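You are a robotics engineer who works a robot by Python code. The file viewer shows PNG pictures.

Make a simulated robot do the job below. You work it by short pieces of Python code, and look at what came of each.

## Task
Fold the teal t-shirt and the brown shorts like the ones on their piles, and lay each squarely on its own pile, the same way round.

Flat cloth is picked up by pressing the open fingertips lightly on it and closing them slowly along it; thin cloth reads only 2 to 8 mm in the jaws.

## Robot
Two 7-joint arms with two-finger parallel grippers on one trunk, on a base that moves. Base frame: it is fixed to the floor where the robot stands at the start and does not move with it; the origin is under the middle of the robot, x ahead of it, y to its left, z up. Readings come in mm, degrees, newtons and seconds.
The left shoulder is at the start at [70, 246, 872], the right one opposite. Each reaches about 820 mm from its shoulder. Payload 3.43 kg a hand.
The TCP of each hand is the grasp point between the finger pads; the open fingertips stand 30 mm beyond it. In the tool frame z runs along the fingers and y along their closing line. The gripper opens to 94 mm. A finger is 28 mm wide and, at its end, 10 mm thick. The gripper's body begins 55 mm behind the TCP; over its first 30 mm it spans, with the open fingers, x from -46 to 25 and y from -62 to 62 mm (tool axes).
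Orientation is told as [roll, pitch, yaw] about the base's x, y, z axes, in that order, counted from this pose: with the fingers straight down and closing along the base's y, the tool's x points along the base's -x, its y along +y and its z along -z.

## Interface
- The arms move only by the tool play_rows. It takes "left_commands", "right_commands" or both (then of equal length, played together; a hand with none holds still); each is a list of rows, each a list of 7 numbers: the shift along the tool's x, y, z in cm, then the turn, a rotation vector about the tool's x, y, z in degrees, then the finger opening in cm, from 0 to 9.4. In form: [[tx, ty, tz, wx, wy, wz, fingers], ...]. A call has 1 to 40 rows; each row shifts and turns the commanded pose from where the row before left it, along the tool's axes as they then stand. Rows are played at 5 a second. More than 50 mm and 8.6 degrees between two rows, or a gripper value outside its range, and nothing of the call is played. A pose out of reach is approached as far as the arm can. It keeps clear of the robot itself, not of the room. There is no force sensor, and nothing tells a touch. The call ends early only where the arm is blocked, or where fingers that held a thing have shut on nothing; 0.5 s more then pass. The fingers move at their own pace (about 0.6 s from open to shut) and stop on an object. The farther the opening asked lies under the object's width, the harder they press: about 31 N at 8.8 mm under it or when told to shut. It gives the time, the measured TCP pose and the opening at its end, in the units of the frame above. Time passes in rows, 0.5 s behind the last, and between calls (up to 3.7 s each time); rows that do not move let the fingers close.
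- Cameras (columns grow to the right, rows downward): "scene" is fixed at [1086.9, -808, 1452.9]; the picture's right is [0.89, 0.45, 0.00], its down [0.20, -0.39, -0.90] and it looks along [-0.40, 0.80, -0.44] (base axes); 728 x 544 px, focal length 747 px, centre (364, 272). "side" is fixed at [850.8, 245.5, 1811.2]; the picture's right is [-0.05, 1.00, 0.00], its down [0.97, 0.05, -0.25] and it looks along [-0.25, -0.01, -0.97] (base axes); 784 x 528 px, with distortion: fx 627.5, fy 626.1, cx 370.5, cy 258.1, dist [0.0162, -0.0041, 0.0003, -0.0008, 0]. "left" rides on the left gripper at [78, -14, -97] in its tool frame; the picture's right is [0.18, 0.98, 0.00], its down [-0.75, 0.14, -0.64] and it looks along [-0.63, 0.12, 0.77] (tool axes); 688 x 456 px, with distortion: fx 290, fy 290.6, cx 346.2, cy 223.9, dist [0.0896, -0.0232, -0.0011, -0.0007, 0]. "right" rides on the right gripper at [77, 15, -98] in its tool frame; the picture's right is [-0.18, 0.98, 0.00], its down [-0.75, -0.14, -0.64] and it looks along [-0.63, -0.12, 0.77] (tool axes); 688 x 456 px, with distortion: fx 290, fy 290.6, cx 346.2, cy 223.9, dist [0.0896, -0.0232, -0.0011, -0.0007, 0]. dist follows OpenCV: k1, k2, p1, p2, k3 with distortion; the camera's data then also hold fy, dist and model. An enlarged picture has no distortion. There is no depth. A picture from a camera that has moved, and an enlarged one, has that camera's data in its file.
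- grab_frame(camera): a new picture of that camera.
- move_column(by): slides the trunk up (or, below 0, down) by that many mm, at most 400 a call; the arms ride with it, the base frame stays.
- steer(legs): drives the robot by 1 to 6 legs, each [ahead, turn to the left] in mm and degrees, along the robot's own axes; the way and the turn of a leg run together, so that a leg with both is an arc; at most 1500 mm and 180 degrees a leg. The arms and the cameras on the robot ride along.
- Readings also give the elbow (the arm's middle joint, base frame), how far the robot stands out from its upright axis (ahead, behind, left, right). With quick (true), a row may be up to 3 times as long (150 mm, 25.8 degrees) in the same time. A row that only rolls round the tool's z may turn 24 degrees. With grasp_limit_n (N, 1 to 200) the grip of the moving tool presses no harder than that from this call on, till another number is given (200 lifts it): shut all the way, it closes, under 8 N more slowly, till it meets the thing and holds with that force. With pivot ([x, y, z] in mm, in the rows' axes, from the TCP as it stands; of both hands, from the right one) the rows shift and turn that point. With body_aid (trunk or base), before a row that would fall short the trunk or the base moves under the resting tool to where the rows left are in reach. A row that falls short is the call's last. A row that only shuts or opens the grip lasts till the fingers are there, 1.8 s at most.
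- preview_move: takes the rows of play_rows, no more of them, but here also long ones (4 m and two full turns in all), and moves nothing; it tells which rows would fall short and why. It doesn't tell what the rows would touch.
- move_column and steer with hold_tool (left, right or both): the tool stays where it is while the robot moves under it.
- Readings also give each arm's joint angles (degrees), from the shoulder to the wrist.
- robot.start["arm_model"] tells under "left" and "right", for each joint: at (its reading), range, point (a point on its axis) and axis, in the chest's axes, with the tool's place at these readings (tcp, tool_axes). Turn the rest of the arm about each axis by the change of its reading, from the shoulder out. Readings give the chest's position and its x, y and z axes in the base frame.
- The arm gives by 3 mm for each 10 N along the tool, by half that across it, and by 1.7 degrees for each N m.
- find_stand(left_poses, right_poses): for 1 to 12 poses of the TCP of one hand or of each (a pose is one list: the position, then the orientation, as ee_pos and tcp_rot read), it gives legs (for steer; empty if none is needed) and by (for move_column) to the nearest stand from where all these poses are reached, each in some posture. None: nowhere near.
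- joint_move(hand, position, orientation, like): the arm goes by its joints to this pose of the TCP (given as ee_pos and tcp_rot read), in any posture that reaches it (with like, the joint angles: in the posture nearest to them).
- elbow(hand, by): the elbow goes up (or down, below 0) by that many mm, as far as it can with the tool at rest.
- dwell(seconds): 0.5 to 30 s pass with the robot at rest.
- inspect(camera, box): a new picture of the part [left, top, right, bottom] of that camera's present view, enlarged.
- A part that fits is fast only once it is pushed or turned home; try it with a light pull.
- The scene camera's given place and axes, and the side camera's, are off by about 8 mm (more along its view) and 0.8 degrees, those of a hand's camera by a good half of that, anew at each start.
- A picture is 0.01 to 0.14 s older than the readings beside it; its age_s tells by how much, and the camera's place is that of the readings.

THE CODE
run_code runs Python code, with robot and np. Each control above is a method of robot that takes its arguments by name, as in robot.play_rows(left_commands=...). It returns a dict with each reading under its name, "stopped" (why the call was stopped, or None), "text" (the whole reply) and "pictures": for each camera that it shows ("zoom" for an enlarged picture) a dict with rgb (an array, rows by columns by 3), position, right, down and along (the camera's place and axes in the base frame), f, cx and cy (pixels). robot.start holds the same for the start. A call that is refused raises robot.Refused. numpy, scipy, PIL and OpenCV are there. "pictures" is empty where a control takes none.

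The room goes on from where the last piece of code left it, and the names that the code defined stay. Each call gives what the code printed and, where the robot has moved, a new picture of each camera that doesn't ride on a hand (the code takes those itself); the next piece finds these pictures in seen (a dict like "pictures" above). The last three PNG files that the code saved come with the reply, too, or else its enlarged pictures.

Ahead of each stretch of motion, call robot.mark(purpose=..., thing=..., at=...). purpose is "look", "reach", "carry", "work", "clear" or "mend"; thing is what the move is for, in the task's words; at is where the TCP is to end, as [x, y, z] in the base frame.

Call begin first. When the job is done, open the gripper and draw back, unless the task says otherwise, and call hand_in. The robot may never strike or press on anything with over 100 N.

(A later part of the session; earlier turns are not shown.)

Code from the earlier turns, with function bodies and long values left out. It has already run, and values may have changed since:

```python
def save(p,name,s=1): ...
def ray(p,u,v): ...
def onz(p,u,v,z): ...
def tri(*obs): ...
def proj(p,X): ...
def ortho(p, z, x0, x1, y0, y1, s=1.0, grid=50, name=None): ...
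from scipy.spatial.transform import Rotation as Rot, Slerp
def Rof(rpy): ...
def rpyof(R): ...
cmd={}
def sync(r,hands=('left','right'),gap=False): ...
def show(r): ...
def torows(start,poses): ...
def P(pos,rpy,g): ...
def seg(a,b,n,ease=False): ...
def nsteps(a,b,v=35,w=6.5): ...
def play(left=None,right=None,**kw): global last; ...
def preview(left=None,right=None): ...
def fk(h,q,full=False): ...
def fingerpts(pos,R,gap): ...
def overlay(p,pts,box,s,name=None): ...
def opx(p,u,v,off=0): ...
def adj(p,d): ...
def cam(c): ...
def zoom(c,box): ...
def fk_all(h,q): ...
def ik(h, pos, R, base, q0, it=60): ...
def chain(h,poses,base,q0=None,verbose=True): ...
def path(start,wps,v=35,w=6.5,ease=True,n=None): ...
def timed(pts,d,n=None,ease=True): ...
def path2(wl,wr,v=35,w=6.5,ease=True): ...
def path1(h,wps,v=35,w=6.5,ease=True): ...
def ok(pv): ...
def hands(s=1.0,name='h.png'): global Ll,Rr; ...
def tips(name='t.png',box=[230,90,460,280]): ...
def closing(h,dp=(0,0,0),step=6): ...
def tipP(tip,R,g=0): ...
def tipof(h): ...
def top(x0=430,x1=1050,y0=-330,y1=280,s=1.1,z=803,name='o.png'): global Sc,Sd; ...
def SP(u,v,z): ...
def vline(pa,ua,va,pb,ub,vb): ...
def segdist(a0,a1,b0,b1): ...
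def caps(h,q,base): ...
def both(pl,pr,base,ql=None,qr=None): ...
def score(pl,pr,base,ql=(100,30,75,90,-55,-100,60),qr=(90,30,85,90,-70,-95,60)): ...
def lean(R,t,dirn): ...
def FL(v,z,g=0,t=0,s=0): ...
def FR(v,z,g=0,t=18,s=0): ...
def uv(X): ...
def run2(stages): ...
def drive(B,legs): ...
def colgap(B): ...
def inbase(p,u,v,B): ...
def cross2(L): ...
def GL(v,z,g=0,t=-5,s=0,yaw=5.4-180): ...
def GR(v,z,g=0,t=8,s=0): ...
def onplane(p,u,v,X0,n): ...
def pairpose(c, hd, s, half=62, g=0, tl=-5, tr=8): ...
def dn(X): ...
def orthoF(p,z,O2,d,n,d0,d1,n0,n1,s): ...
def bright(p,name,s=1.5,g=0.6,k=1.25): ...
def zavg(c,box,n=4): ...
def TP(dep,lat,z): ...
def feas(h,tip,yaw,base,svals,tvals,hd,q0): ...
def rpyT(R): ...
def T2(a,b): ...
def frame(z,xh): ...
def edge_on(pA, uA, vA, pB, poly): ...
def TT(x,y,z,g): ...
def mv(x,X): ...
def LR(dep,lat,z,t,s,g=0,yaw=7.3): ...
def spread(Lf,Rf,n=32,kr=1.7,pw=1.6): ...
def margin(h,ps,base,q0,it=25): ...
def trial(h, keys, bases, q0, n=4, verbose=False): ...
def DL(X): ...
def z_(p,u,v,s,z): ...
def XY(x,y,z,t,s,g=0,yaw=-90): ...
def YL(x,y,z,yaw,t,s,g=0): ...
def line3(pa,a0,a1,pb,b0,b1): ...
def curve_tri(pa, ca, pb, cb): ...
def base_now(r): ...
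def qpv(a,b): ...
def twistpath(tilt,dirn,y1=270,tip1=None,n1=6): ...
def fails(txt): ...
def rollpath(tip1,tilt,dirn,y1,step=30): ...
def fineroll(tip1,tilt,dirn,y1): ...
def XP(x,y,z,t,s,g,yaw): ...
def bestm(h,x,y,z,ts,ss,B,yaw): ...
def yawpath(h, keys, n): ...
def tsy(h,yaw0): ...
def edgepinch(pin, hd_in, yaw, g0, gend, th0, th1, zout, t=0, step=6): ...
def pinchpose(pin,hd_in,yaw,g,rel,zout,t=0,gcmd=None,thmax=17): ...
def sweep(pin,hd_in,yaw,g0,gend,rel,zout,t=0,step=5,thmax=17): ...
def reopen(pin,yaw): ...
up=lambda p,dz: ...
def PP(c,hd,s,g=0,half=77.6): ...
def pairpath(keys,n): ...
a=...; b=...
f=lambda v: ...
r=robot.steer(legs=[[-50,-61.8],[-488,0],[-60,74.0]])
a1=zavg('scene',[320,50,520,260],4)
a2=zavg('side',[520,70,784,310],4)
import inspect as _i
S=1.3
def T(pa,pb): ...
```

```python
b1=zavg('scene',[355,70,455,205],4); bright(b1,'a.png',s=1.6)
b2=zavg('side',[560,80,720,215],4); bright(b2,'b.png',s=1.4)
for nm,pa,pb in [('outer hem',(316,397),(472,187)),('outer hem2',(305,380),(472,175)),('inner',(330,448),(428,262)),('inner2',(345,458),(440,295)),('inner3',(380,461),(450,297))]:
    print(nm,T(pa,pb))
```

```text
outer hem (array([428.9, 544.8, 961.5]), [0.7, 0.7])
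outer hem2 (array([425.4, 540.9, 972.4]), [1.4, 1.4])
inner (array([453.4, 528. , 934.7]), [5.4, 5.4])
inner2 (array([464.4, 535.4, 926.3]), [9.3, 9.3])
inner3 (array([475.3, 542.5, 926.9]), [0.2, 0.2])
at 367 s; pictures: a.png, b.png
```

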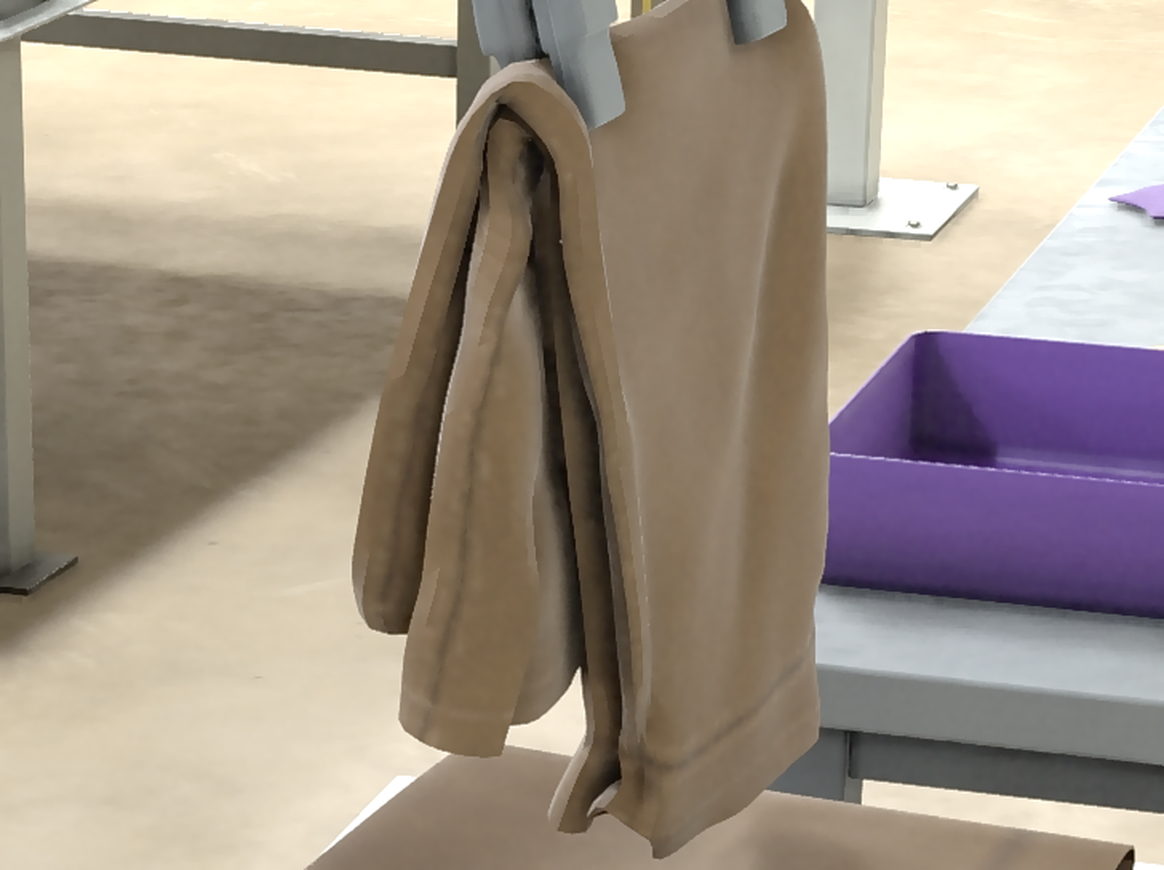

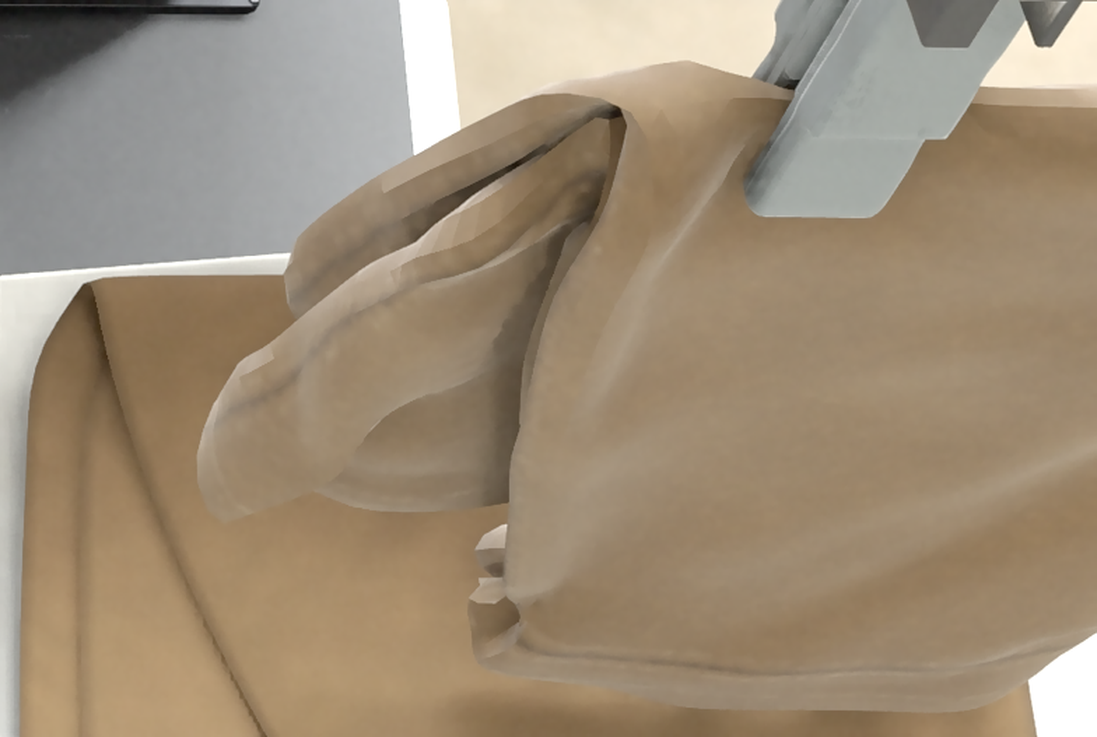

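```python
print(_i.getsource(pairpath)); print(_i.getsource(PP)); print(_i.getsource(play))
print(tipof('left'),tipof('right'))
hd=92.2
c0=tuple((tipof('left')+tipof('right'))/2)
def Y(x): return 680+0.039*(x-380)
K1=[(c0,hd,15),((570,Y(570),1122),hd,15),((645,Y(645),1105),hd,16),((652,Y(652),1072),hd,18),((612,Y(612),1030),hd,24),((570,Y(570),992),hd,30)]
K2=[K1[-1],((470,Y(470),912),hd,41),((385,Y(385),856),hd,50)]
K3=[K2[-1],((366,Y(366),848),hd,50)]
a,b=pairpath(K1+K2[1:]+K3[1:],30)
print(fails(qpv(a,b)))
```

```text
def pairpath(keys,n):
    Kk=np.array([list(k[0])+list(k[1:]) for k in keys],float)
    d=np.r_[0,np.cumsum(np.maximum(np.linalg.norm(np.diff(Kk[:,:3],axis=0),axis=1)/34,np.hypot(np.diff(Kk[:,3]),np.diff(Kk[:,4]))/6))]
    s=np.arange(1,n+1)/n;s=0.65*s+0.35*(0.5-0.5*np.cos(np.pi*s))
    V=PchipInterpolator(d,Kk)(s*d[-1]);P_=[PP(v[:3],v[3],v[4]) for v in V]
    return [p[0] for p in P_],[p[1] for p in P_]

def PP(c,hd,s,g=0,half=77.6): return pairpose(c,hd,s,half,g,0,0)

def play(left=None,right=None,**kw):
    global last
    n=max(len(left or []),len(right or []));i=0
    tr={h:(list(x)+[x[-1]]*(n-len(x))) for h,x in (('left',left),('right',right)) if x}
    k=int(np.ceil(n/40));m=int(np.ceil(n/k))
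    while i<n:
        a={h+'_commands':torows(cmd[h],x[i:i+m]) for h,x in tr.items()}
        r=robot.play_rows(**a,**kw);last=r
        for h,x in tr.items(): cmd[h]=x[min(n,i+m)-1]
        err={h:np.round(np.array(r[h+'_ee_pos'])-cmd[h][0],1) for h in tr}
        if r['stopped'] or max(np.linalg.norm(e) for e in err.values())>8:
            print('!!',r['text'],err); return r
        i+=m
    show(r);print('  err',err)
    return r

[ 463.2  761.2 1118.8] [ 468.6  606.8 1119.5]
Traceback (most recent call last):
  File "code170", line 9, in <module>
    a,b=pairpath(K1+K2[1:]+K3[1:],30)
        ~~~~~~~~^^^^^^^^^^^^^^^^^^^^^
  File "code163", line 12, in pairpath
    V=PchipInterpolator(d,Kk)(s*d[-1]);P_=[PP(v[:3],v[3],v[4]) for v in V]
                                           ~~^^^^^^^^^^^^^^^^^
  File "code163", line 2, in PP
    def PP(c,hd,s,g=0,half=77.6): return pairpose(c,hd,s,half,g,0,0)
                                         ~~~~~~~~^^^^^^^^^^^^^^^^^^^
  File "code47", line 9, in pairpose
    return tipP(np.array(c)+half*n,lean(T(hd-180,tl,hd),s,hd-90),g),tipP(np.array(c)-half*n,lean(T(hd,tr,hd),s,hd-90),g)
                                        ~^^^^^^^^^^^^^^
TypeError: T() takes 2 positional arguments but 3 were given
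at 367 s; pictures: none, as the robot has not moved
```

```python
def T(yaw,tilt=0,dirn=0):
    ax=np.array([np.sin(np.radians(dirn)),-np.cos(np.radians(dirn)),0])
    return Rot.from_rotvec(ax*tilt,degrees=True).as_matrix()@Rof([0,0,yaw])
p=PP(c0,hd,15)
print(p[0][0],cmd['left'][0],p[1][0],cmd['right'][0])
for h,q in zip(('left','right'),p): print(np.degrees(np.linalg.norm(Rot.from_matrix(cmd[h][1].T@q[1]).as_rotvec())))
a,b=pairpath(K1+K2[1:]+K3[1:],30)
txt=qpv(a,b);print(fails(txt));print(txt[:1500])
```

```text
[ 455.1  761.3 1148.1] [ 455.4  761.1 1147.8] [ 461.1  606.2 1148.1] [ 460.9  606.6 1148.5]
0.4472134138610129
0.5385162450212333
[]
every row is in reach
at 367 s; pictures: scene, side
```

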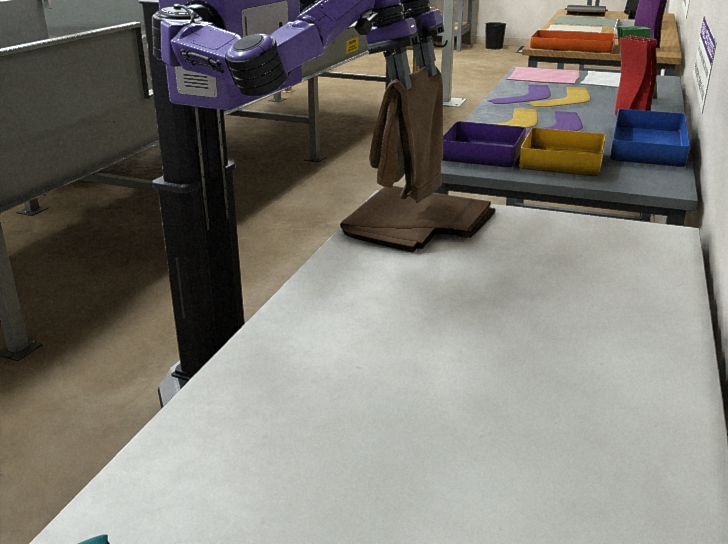

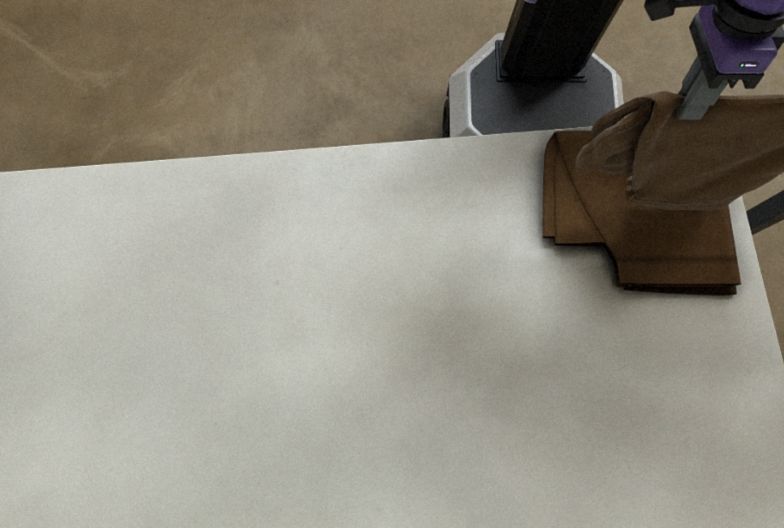

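```python
robot.mark(purpose='carry',thing='brown shorts',at=[343,678,868])
a,b=pairpath(K1,18)
r=play(a,b)
a1=zavg('scene',[330,90,540,260],3); bright(a1,'a.png',s=1.3)
a2=zavg('side',[520,110,784,360],3); bright(a2,'b.png',s=1.3)
```

```text
t 371.7 stopped None base [-34.2, 667.0, 2.1] chest [-33.7, 666.2, 1222.1]
  left [551.8, 764.0, 1017.8] [29.9, -0.1, -88.1] gap 7.2 q [132.3, 3.7, 30.6, 97.4, -69.2, -36.1, -0.4] el [259.0, 926.0, 1398.0]
  right [557.3, 609.4, 1018.7] [-29.7, -0.1, 92.0] gap 7.2 q [64.4, 27.3, 114.1, 97.2, -103.3, -107.6, 4.0] el [296.0, 322.0, 1116.0]
  err {'left': array([-0.2, -0.4, -0.2]), 'right': array([-0.7,  0.1,  0.7])}
at 372 s; pictures: scene, side, a.png, b.png
```

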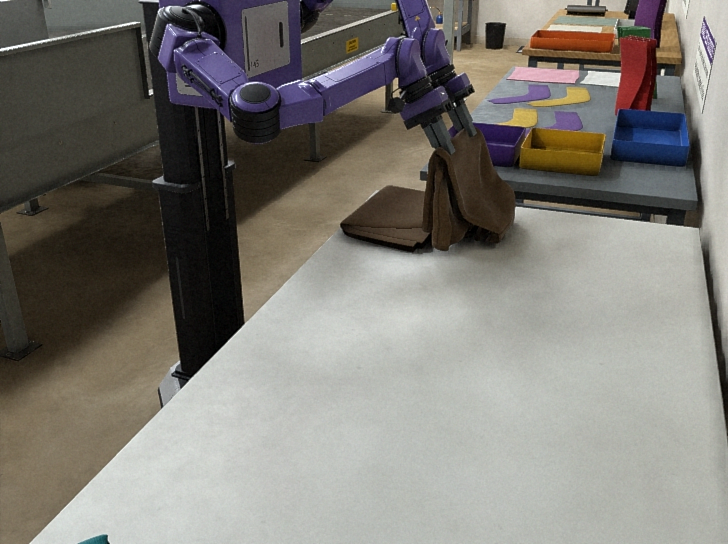

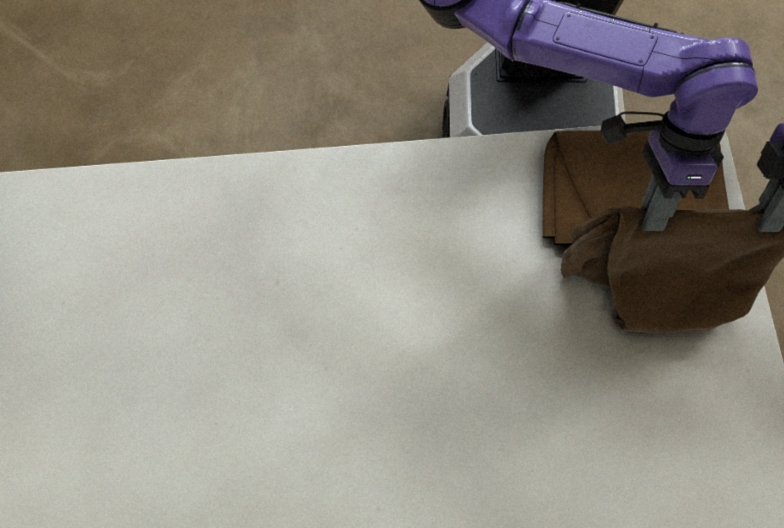

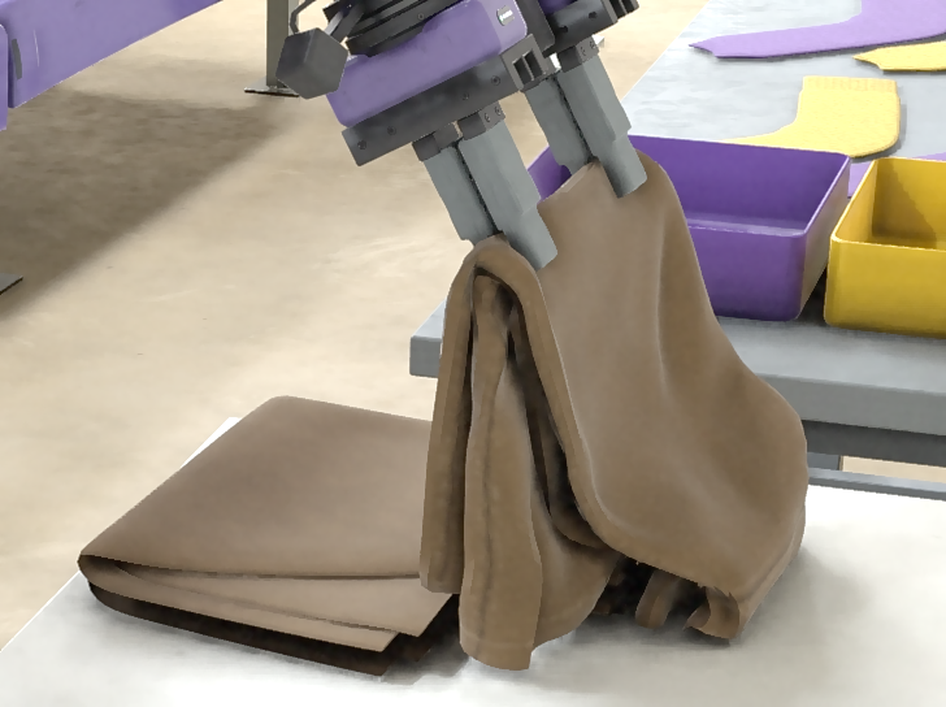

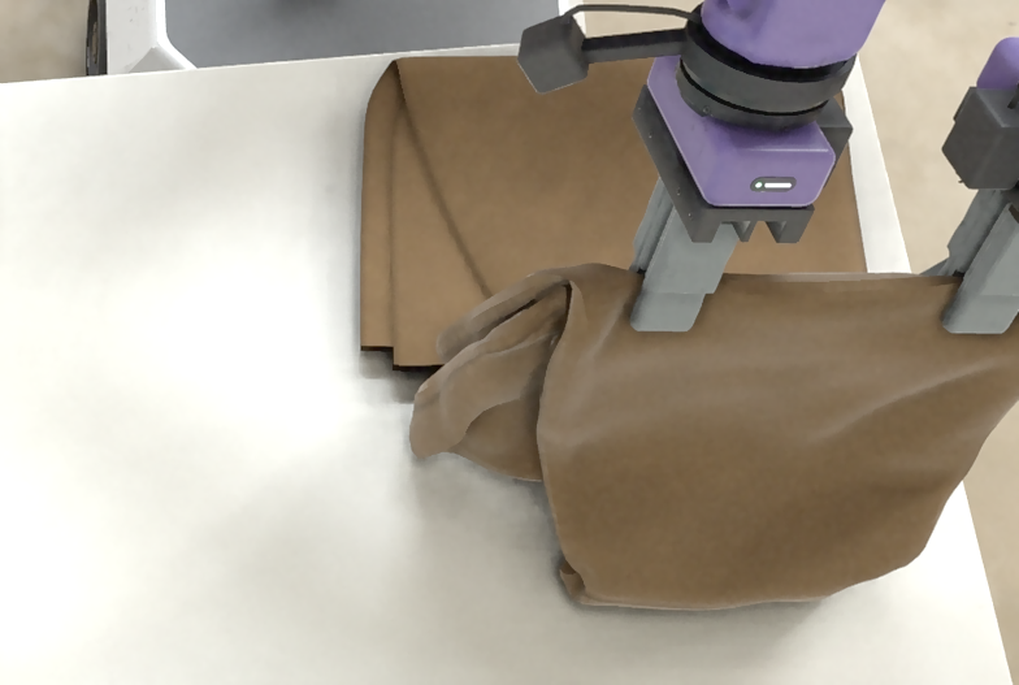

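```python
a,b=pairpath(K2,12)
print(fails(qpv(a,b)))
r=play(a,b)
a1=zavg('scene',[320,110,530,270],3); bright(a1,'a.png',s=1.3)
a2=zavg('side',[520,90,784,340],3); bright(a2,'b.png',s=1.3)
```

```text
[]
t 374.9 stopped None base [-34.2, 667.0, 2.1] chest [-33.5, 666.3, 1222.0]
  left [359.0, 756.7, 875.5] [50.0, -0.1, -87.9] gap 6.8 q [111.3, -8.9, 29.3, 127.1, -123.6, -86.7, 97.6] el [303.0, 865.0, 1301.0]
  right [365.0, 601.9, 875.5] [-49.9, -0.2, 92.2] gap 7.2 q [40.6, 40.3, 88.5, 127.2, -157.3, -105.0, 34.8] el [205.0, 263.0, 1039.0]
  err {'left': array([-0.1, -0.2,  0.2]), 'right': array([-0. ,  0.1,  0.2])}
at 375 s; pictures: scene, side, a.png, b.png
```

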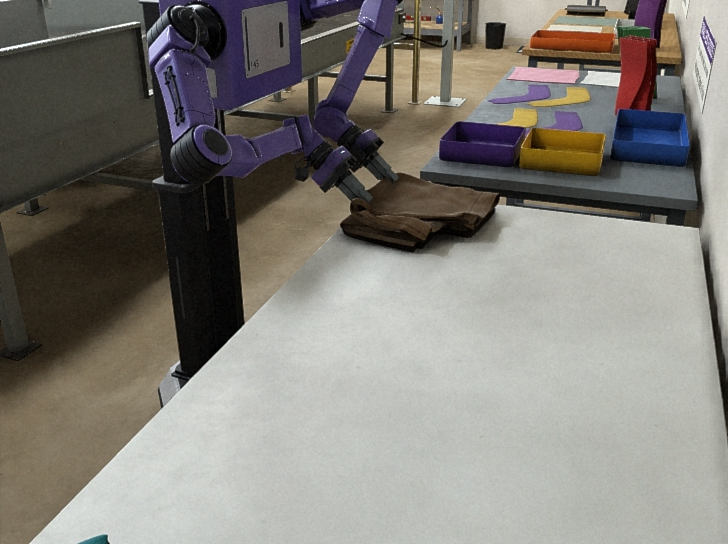

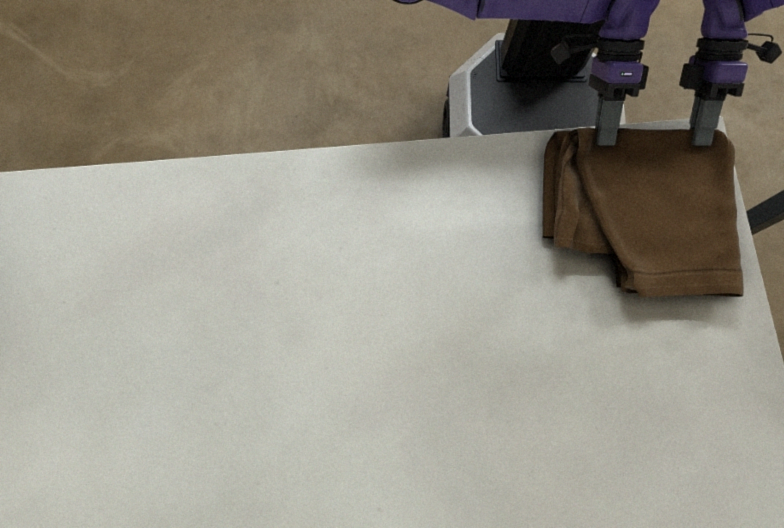

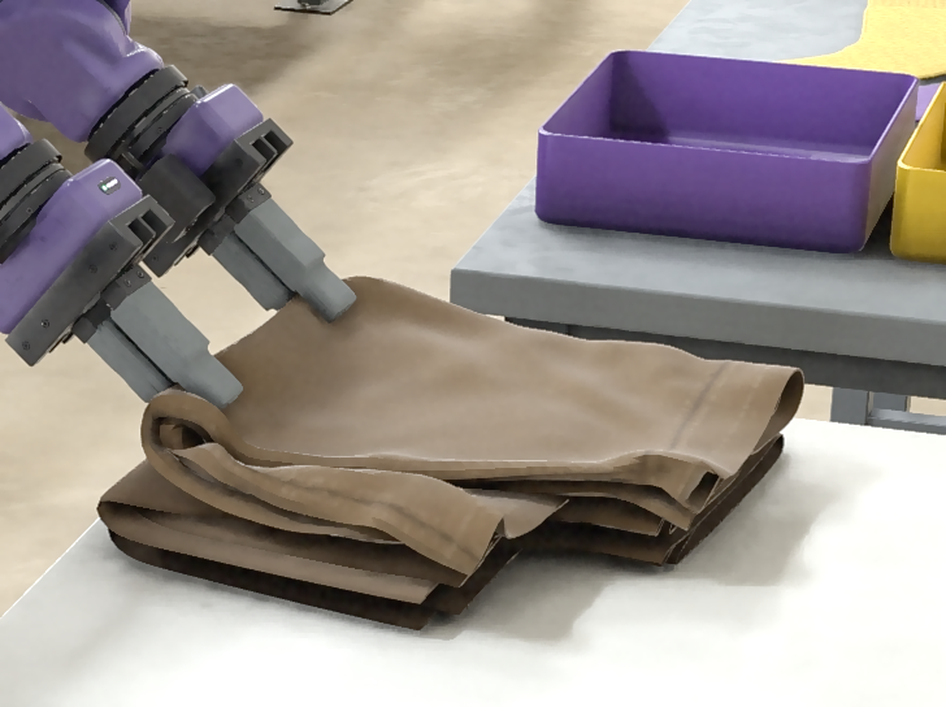

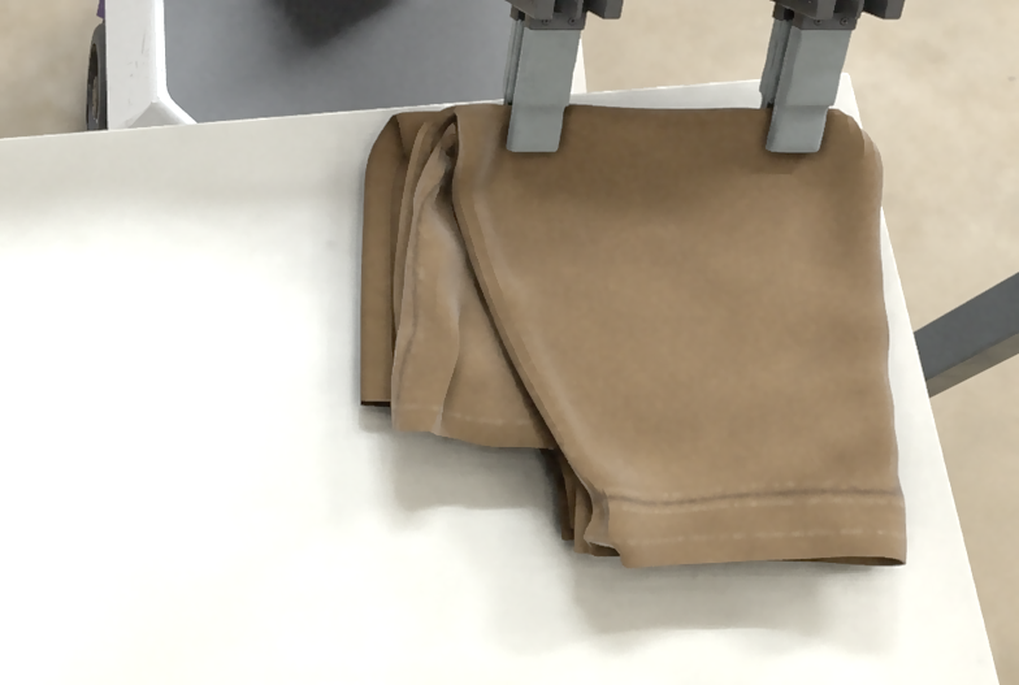

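```python
def TT(pa,pb,s=1.3): 
    X,e=tri((a1,pa[0]/s,pa[1]/s),(a2,pb[0]/s,pb[1]/s)); return np.round(X),e
for nm,pa,pb in [('waistR top',(728,478),(624,566)),('waistL top',(803,374),(906,562)),('waistR low',(690,528),(577,551)),('hem inner',(487,556),(397,431)),('fold R',(150,405),(455,108)),('pile hem',(424,602),(361,404)),('pile fold R',(100,503),(397,114)),('foldL',(358,278),(850,113))]:
    print(nm,TT(pa,pb))
for nm,u,v,z in [('waistL',906,562,850),('centre mid',886,350,845),('centre top',880,160,855),('fold mid',660,108,870),('waist mid',760,561,845),('hem mid',520,447,835)]:
    print(nm,np.round(z_(a2,u,v,1.3,z)))
hands()
```

```text
waistR top (array([644., 646., 849.]), [0.9, 0.9])
waistL top (array([634., 806., 849.]), [0.3, 0.3])
waistR low (array([632., 629., 826.]), [1.1, 1.1])
hem inner (array([567., 522., 840.]), [0.9, 0.9])
fold R (array([374., 553., 873.]), [0.3, 0.3])
pile hem (array([543., 507., 817.]), [0.3, 0.3])
pile fold R (array([355., 533., 825.]), [0.2, 0.2])
foldL (array([374., 789., 871.]), [7.0, 7.0])
waistL [634. 805. 850.]
centre mid [505. 810. 845.]
centre top [388. 813. 855.]
fold mid [367. 676. 870.]
waist mid [636. 725. 845.]
hem mid [572. 595. 835.]
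at 375 s; pictures: h.png
```

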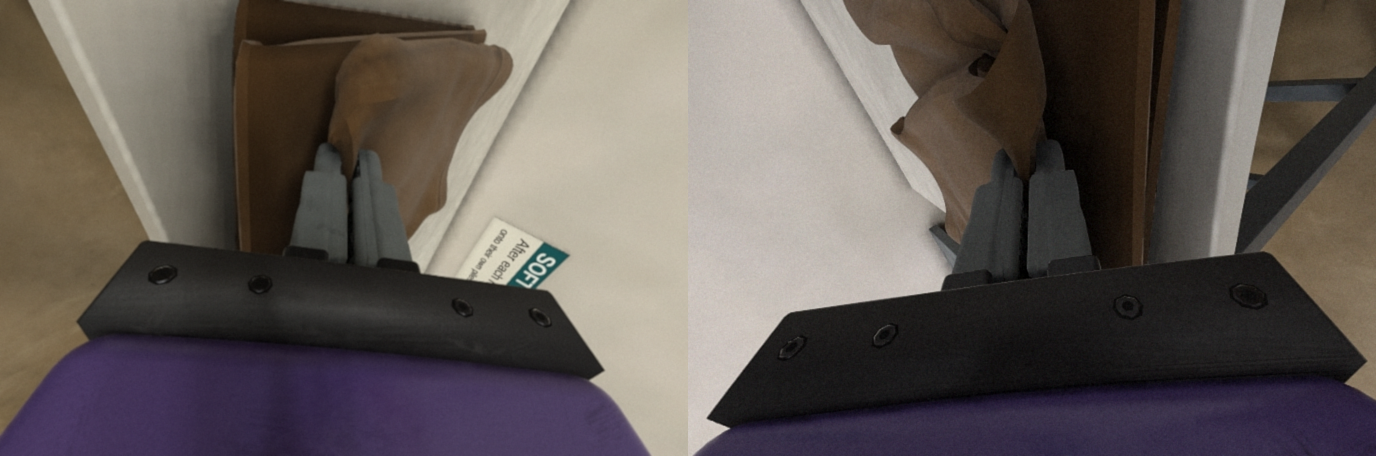

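```python
K3=[K2[-1],((374,678.5,851),hd,50),((364,677,848),hd,50)]
a,b=pairpath(K3,4)
print(fails(qpv(a,b)))
r=play(a,b)
a1=zavg('scene',[320,110,530,270],3); bright(a1,'a.png',s=1.3)
a2=zavg('side',[520,90,784,340],3); bright(a2,'b.png',s=1.3)
```

```text
[]
t 376.2 stopped None base [-34.2, 667.0, 2.1] chest [-33.7, 666.0, 1223.1]
  left [338.1, 753.4, 867.7] [50.1, -0.1, -87.9] gap 7.2 q [107.4, -9.2, 30.1, 127.7, -121.8, -92.7, 100.3] el [307.0, 863.0, 1283.0]
  right [344.0, 598.7, 867.5] [-50.0, -0.2, 92.2] gap 7.2 q [45.2, 40.3, 80.2, 128.4, -156.7, -107.9, 42.3] el [216.0, 262.9, 1051.0]
  err {'left': array([ 0. , -0.3,  0.4]), 'right': array([-0. ,  0.1,  0.2])}
at 376 s; pictures: scene, side, a.png, b.png
```

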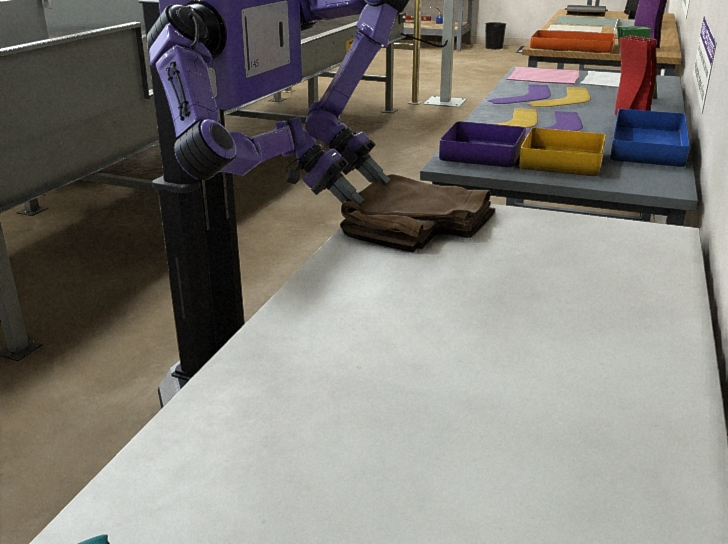

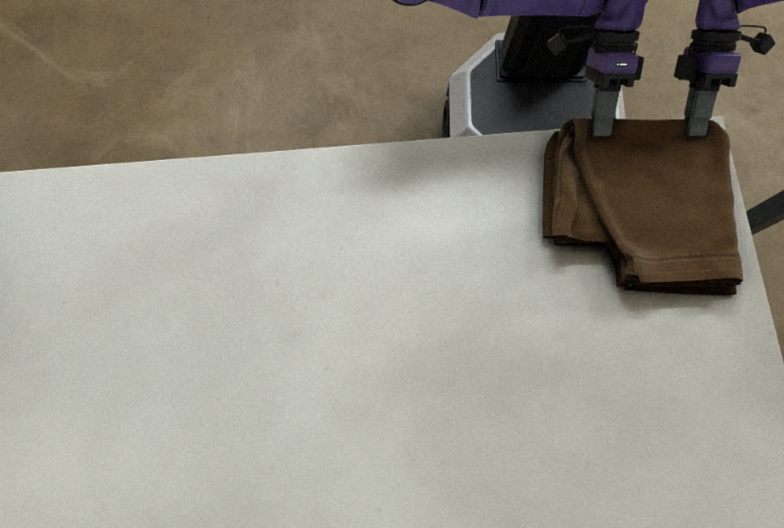

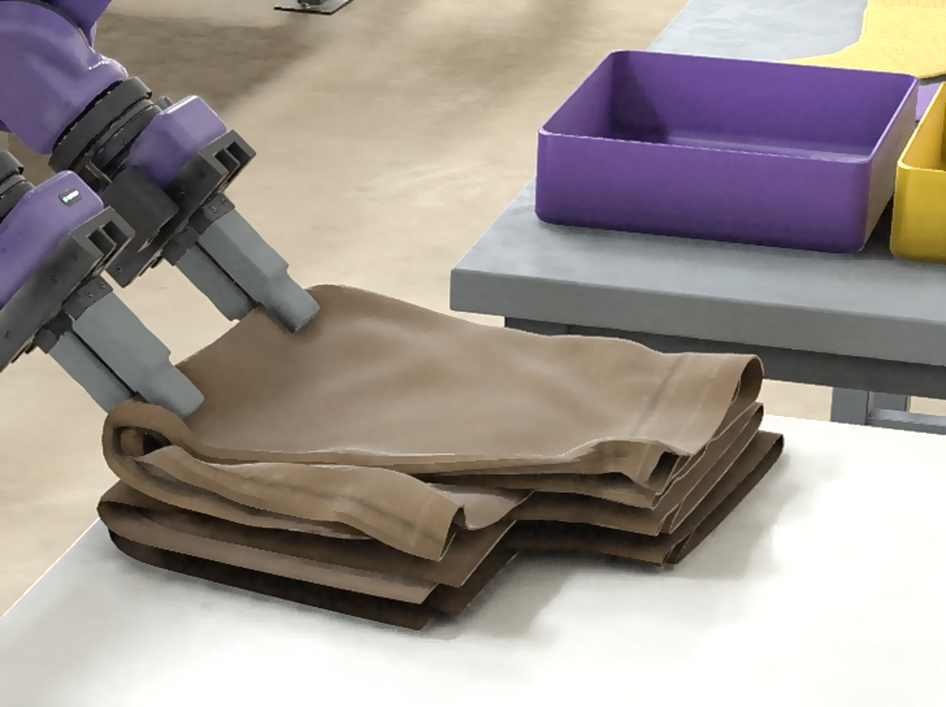

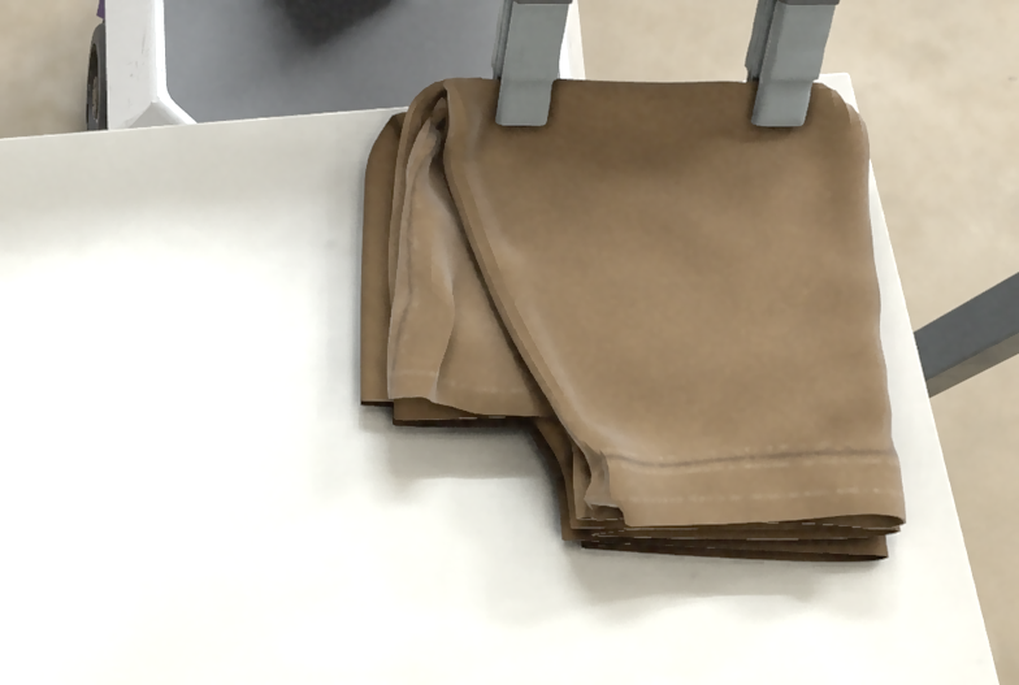

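```python
for nm,pa,pb in [('waistR top',(685,456),(625,526)),('waistL top',(762,362),(904,520)),('waistR low',(654,505),(577,518)),('hem inner',(440,558),(390,398)),('fold R',(112,418),(443,82))]:
    print(nm,TT(pa,pb))
for nm,u,v,z in [('centre mid',879,330,845),('centre top',866,130,850),('fold mid',660,81,862),('waist mid',760,522,845)]:
    print(nm,np.round(z_(a2,u,v,1.3,z)))
R=[((364,677,849),50,14),((363,677,852),50,24),((362,677,856),50,34),((360,677,858),50,38),((350,676.6,864),50,38),((336,676,872),50,38),((322,675.5,884),50,38),((312,675,905),48,42),((310,675,935),44,50),((314,675,968),39,60),((320,675,1000),34,70),((326,675,1028),29,80),((330,675,1048),25,85),((332,675,1056),24,85)]
P_=[PP(c,hd,s,g) for c,s,g in R];a=[p[0] for p in P_];b=[p[1] for p in P_]
print(a[0][2]); txt=qpv(a,b);print(fails(txt),txt[:800])
```

```text
waistR top (array([623., 645., 857.]), [0.5, 0.5])
waistL top (array([610., 806., 852.]), [0.2, 0.2])
waistR low (array([614., 626., 836.]), [0.7, 0.7])
hem inner (array([545., 520., 836.]), [0.3, 0.3])
fold R (array([353., 550., 864.]), [0.6, 0.6])
centre mid [493. 807. 845.]
centre top [366. 809. 850.]
fold mid [345. 681. 862.]
waist mid [613. 727. 845.]
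14
[9, 'joint 4 at its end (1 is at the sh', 6] left hand would fall short: row 9, 10, 11, 12, 13, 14 (row 9: joint 4 at its end (1 is at the shoulder); short by 11.0 mm and 1.0 degrees; another posture of the arm reaches the last pose; with body_aid the robot looks for a place from which the rows are in reach)
right hand would fall short: row 9, 10, 11, 12, 13, 14 (row 9: joint 4 at its end (1 is at the shoulder); short by 18.0 mm and 2.0 degrees; another posture of the arm reaches the last pose; with body_aid the robot looks for a place from which the rows are in reach)
at 376 s; pictures: scene, side
```

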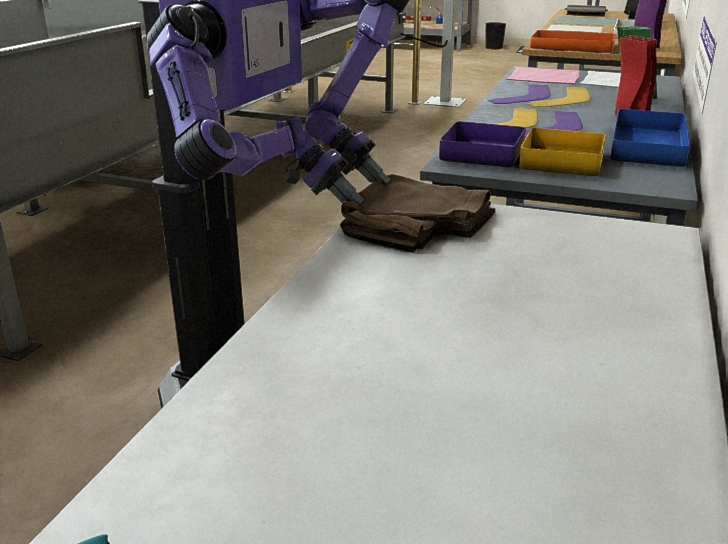

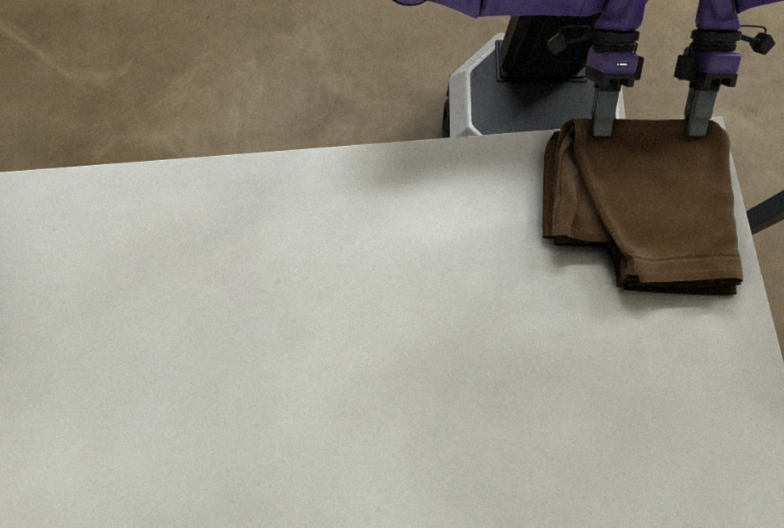

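```python
R=[((364,677,849),50,14),((363,677,852),50,24),((362,677,856),50,34),((360,677,858),50,38),((350,676.6,864),50,38),((336,676,872),50,38),((323,675.5,884),48,38),((319,675,902),43,42),((324,675,926),36,50),((334,675,954),29,60),((348,676,982),22,70),((362,677,1006),16,80),((372,677,1022),12,85),((376,677,1028),11,85)]
P_=[PP(c,hd,s,g) for c,s,g in R];a=[p[0] for p in P_];b=[p[1] for p in P_]
txt=qpv(a,b);f=fails(txt);print(f,txt[:800])
if not f:
    robot.mark(purpose='clear',thing='brown shorts',at=[370,677,1058])
    r=play(a,b)
    a1=zavg('scene',[320,130,520,270],4); bright(a1,'a.png',s=1.3)
    a2=zavg('side',[520,90,784,340],4); bright(a2,'b.png',s=1.3)
    hands()
```

```text
[] every row is in reach
t 379.6 stopped None base [-34.3, 667.0, 2.1] chest [-34.2, 666.1, 1222.1]
  left [366.7, 754.1, 1058.1] [11.0, 0.0, -88.2] gap 84.6 q [134.2, 27.6, 53.5, 124.7, -55.3, -69.0, 12.1] el [228.0, 1034.0, 1396.0]
  right [372.6, 599.4, 1058.0] [-11.1, 0.1, 92.4] gap 85.3 q [69.1, 36.2, 113.4, 125.4, -58.6, -135.8, 41.5] el [286.0, 282.0, 1144.0]
  err {'left': array([-0.6, -0.2,  0.7]), 'right': array([-0.7,  0.2,  0.6])}
at 380 s; pictures: scene, side, a.png, b.png, h.png
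```

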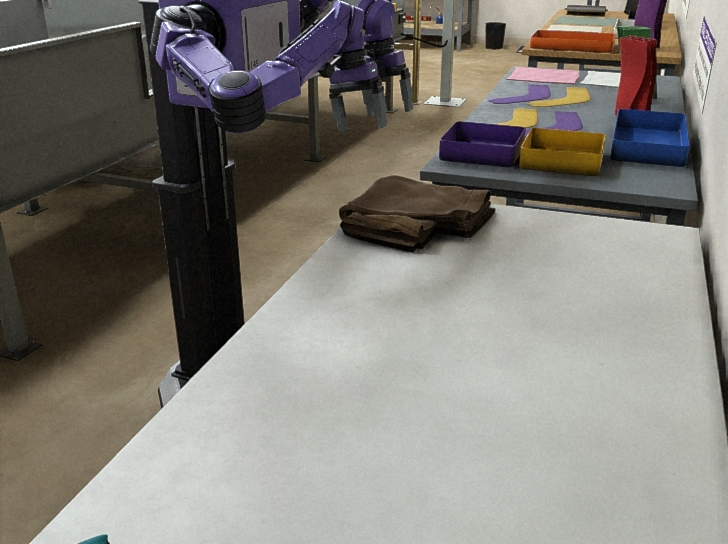

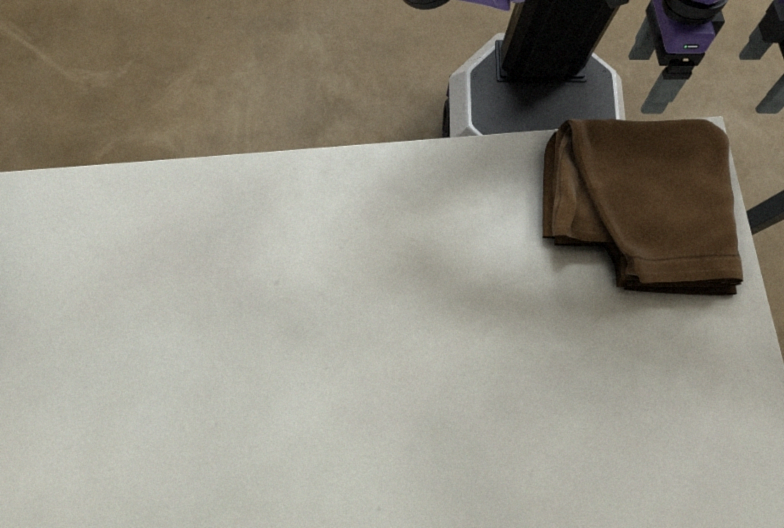

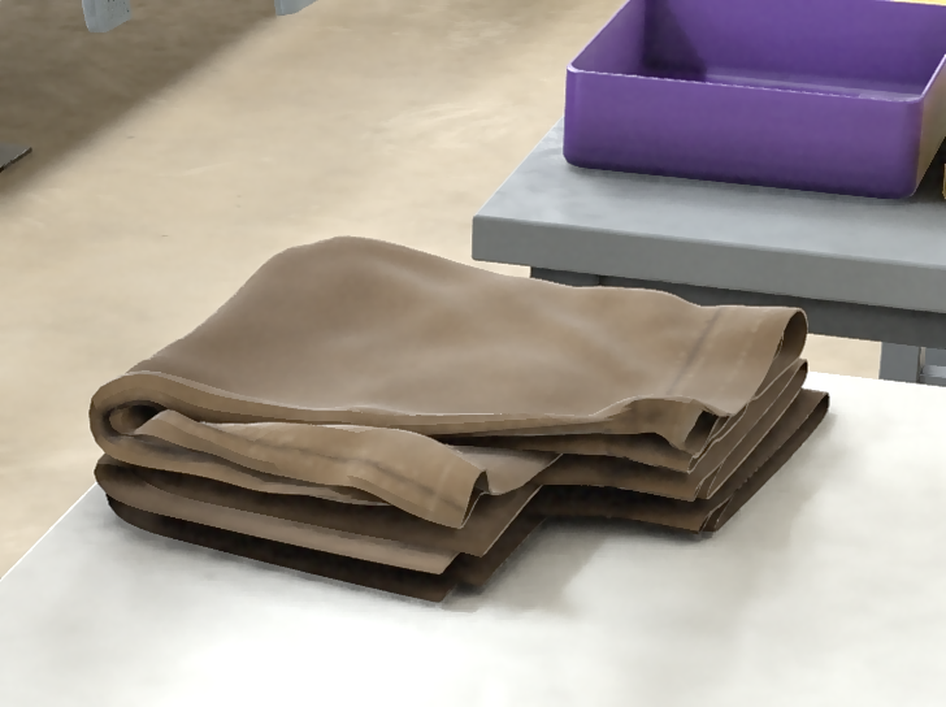

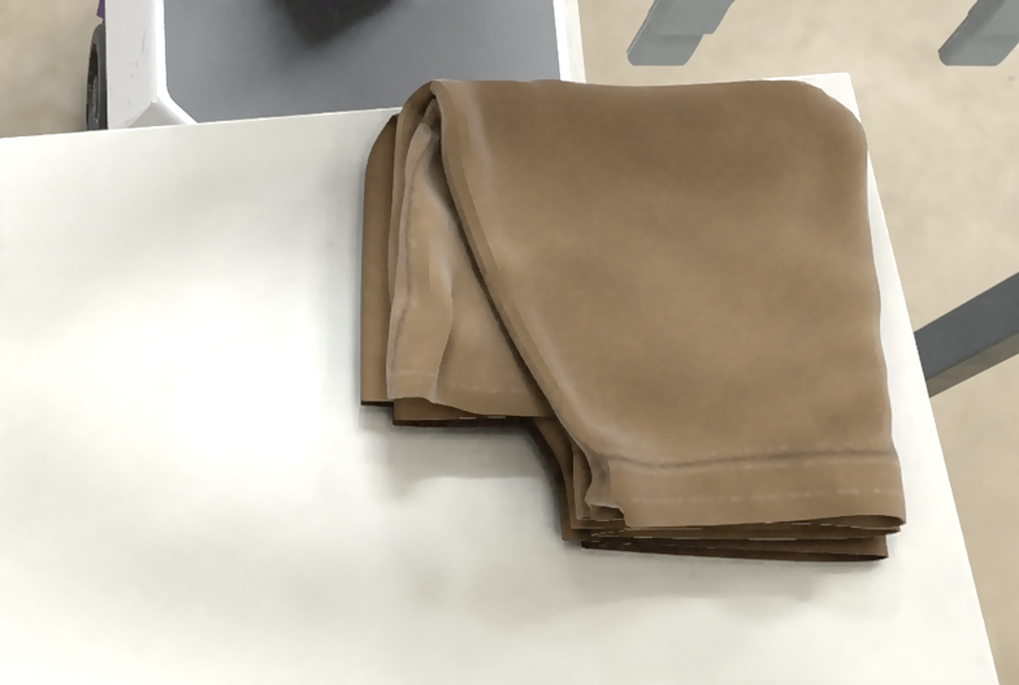

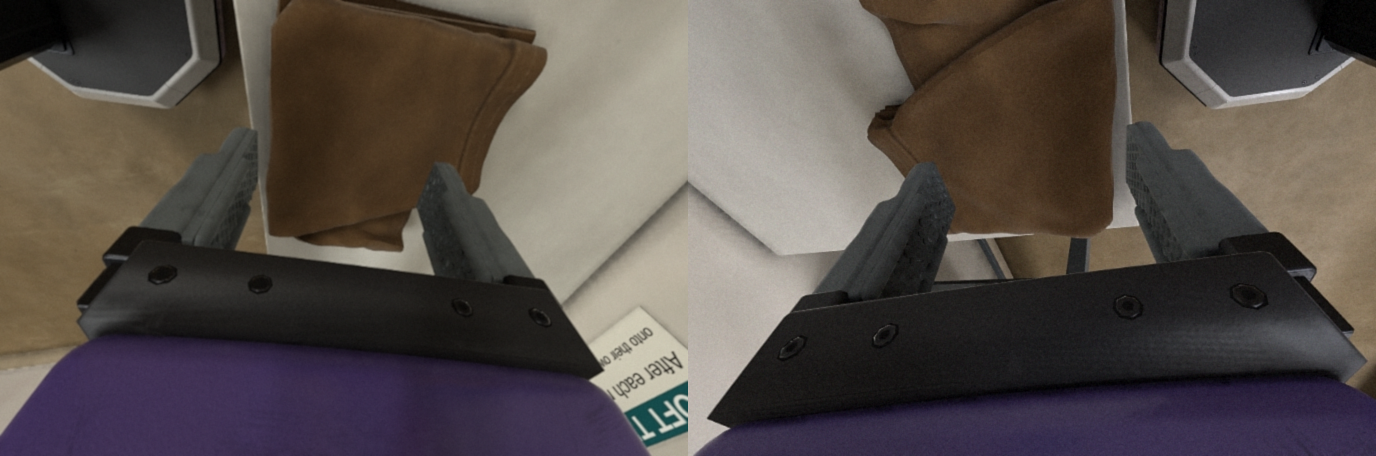

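```python
import cv2
from PIL import Image
p=zavg('left',[570,295,688,456],4)
Image.fromarray(np.ascontiguousarray(np.asarray(p['rgb']).astype(np.uint8)[::-1,::-1])).save('a.png')
p=zavg('scene',[670,0,728,125],4); bright(p,'b.png',s=1.3)
p=zavg('left',[250,0,570,260],4); bright(p,'c.png',s=1.5)
```

```text
at 380 s; pictures: a.png, b.png, c.png
```

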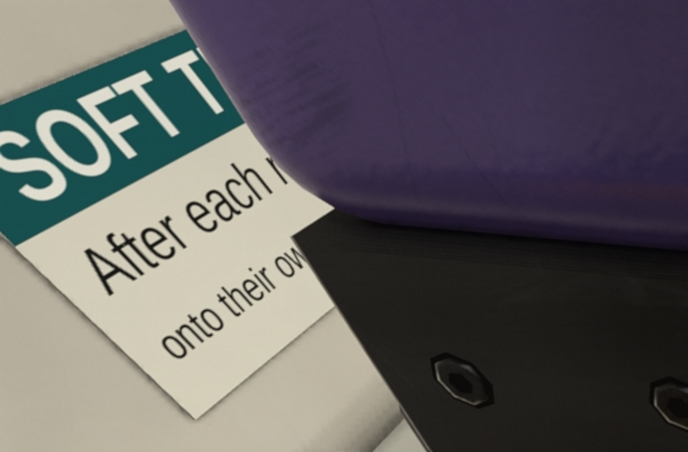

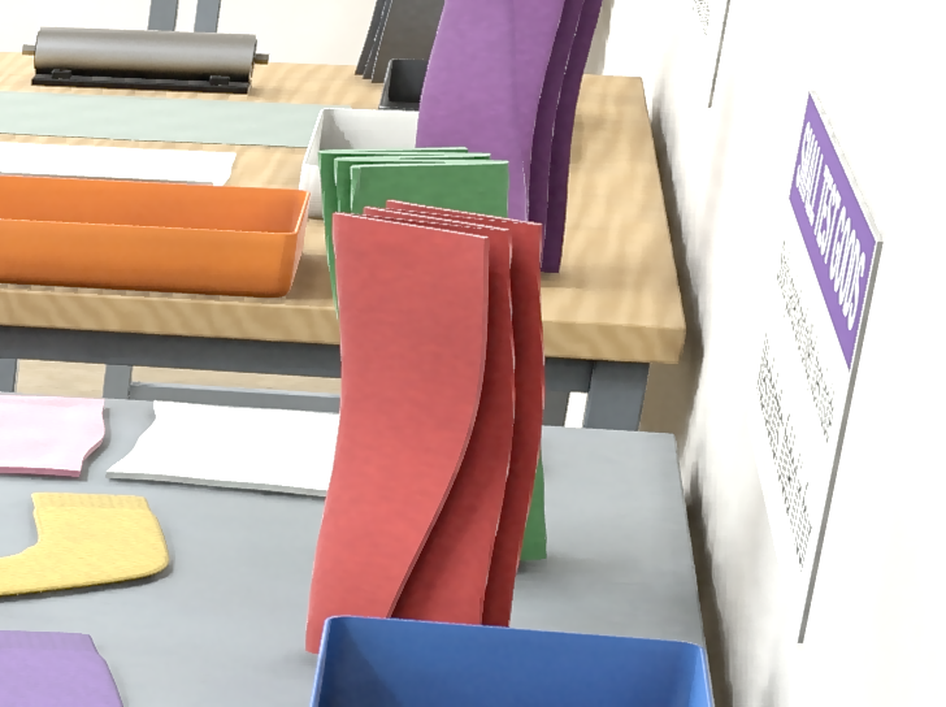

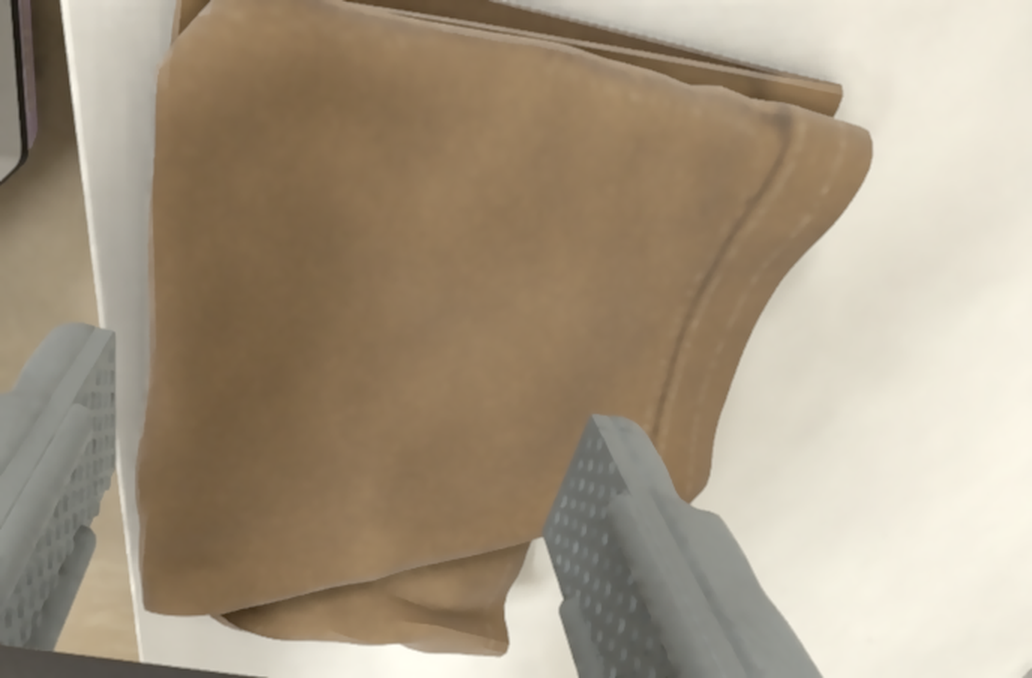

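```python
a1=zavg('scene',[320,130,520,270],4); bright(a1,'a.png',s=1.3)
a2=zavg('side',[520,90,784,340],4); bright(a2,'b.png',s=1.3)
for nm,pa,pb in [('waistR top',(724,415),(625,526)),('waistL top',(806,316),(904,520)),('waistR low',(690,472),(577,518)),('hem inner',(461,527),(390,398)),('fold R',(100,388),(432,82)),('pile hem',(443,574),(361,404)),('pile waistR',(700,499),(563,540))]:
    print(nm,TT(pa,pb))
p=zavg('scene',[40,490,160,544],3); bright(p,'c.png',s=0.8)
```

```text
waistR top (array([623., 645., 858.]), [0.5, 0.5])
waistL top (array([610., 806., 851.]), [0.2, 0.2])
waistR low (array([614., 627., 834.]), [0.7, 0.7])
hem inner (array([545., 520., 835.]), [0.3, 0.3])
fold R (array([350., 544., 859.]), [0.4, 0.4])
pile hem (array([543., 508., 816.]), [0.4, 0.4])
pile waistR (array([623., 621., 824.]), [1.1, 1.1])
at 380 s; pictures: a.png, b.png, c.png
```

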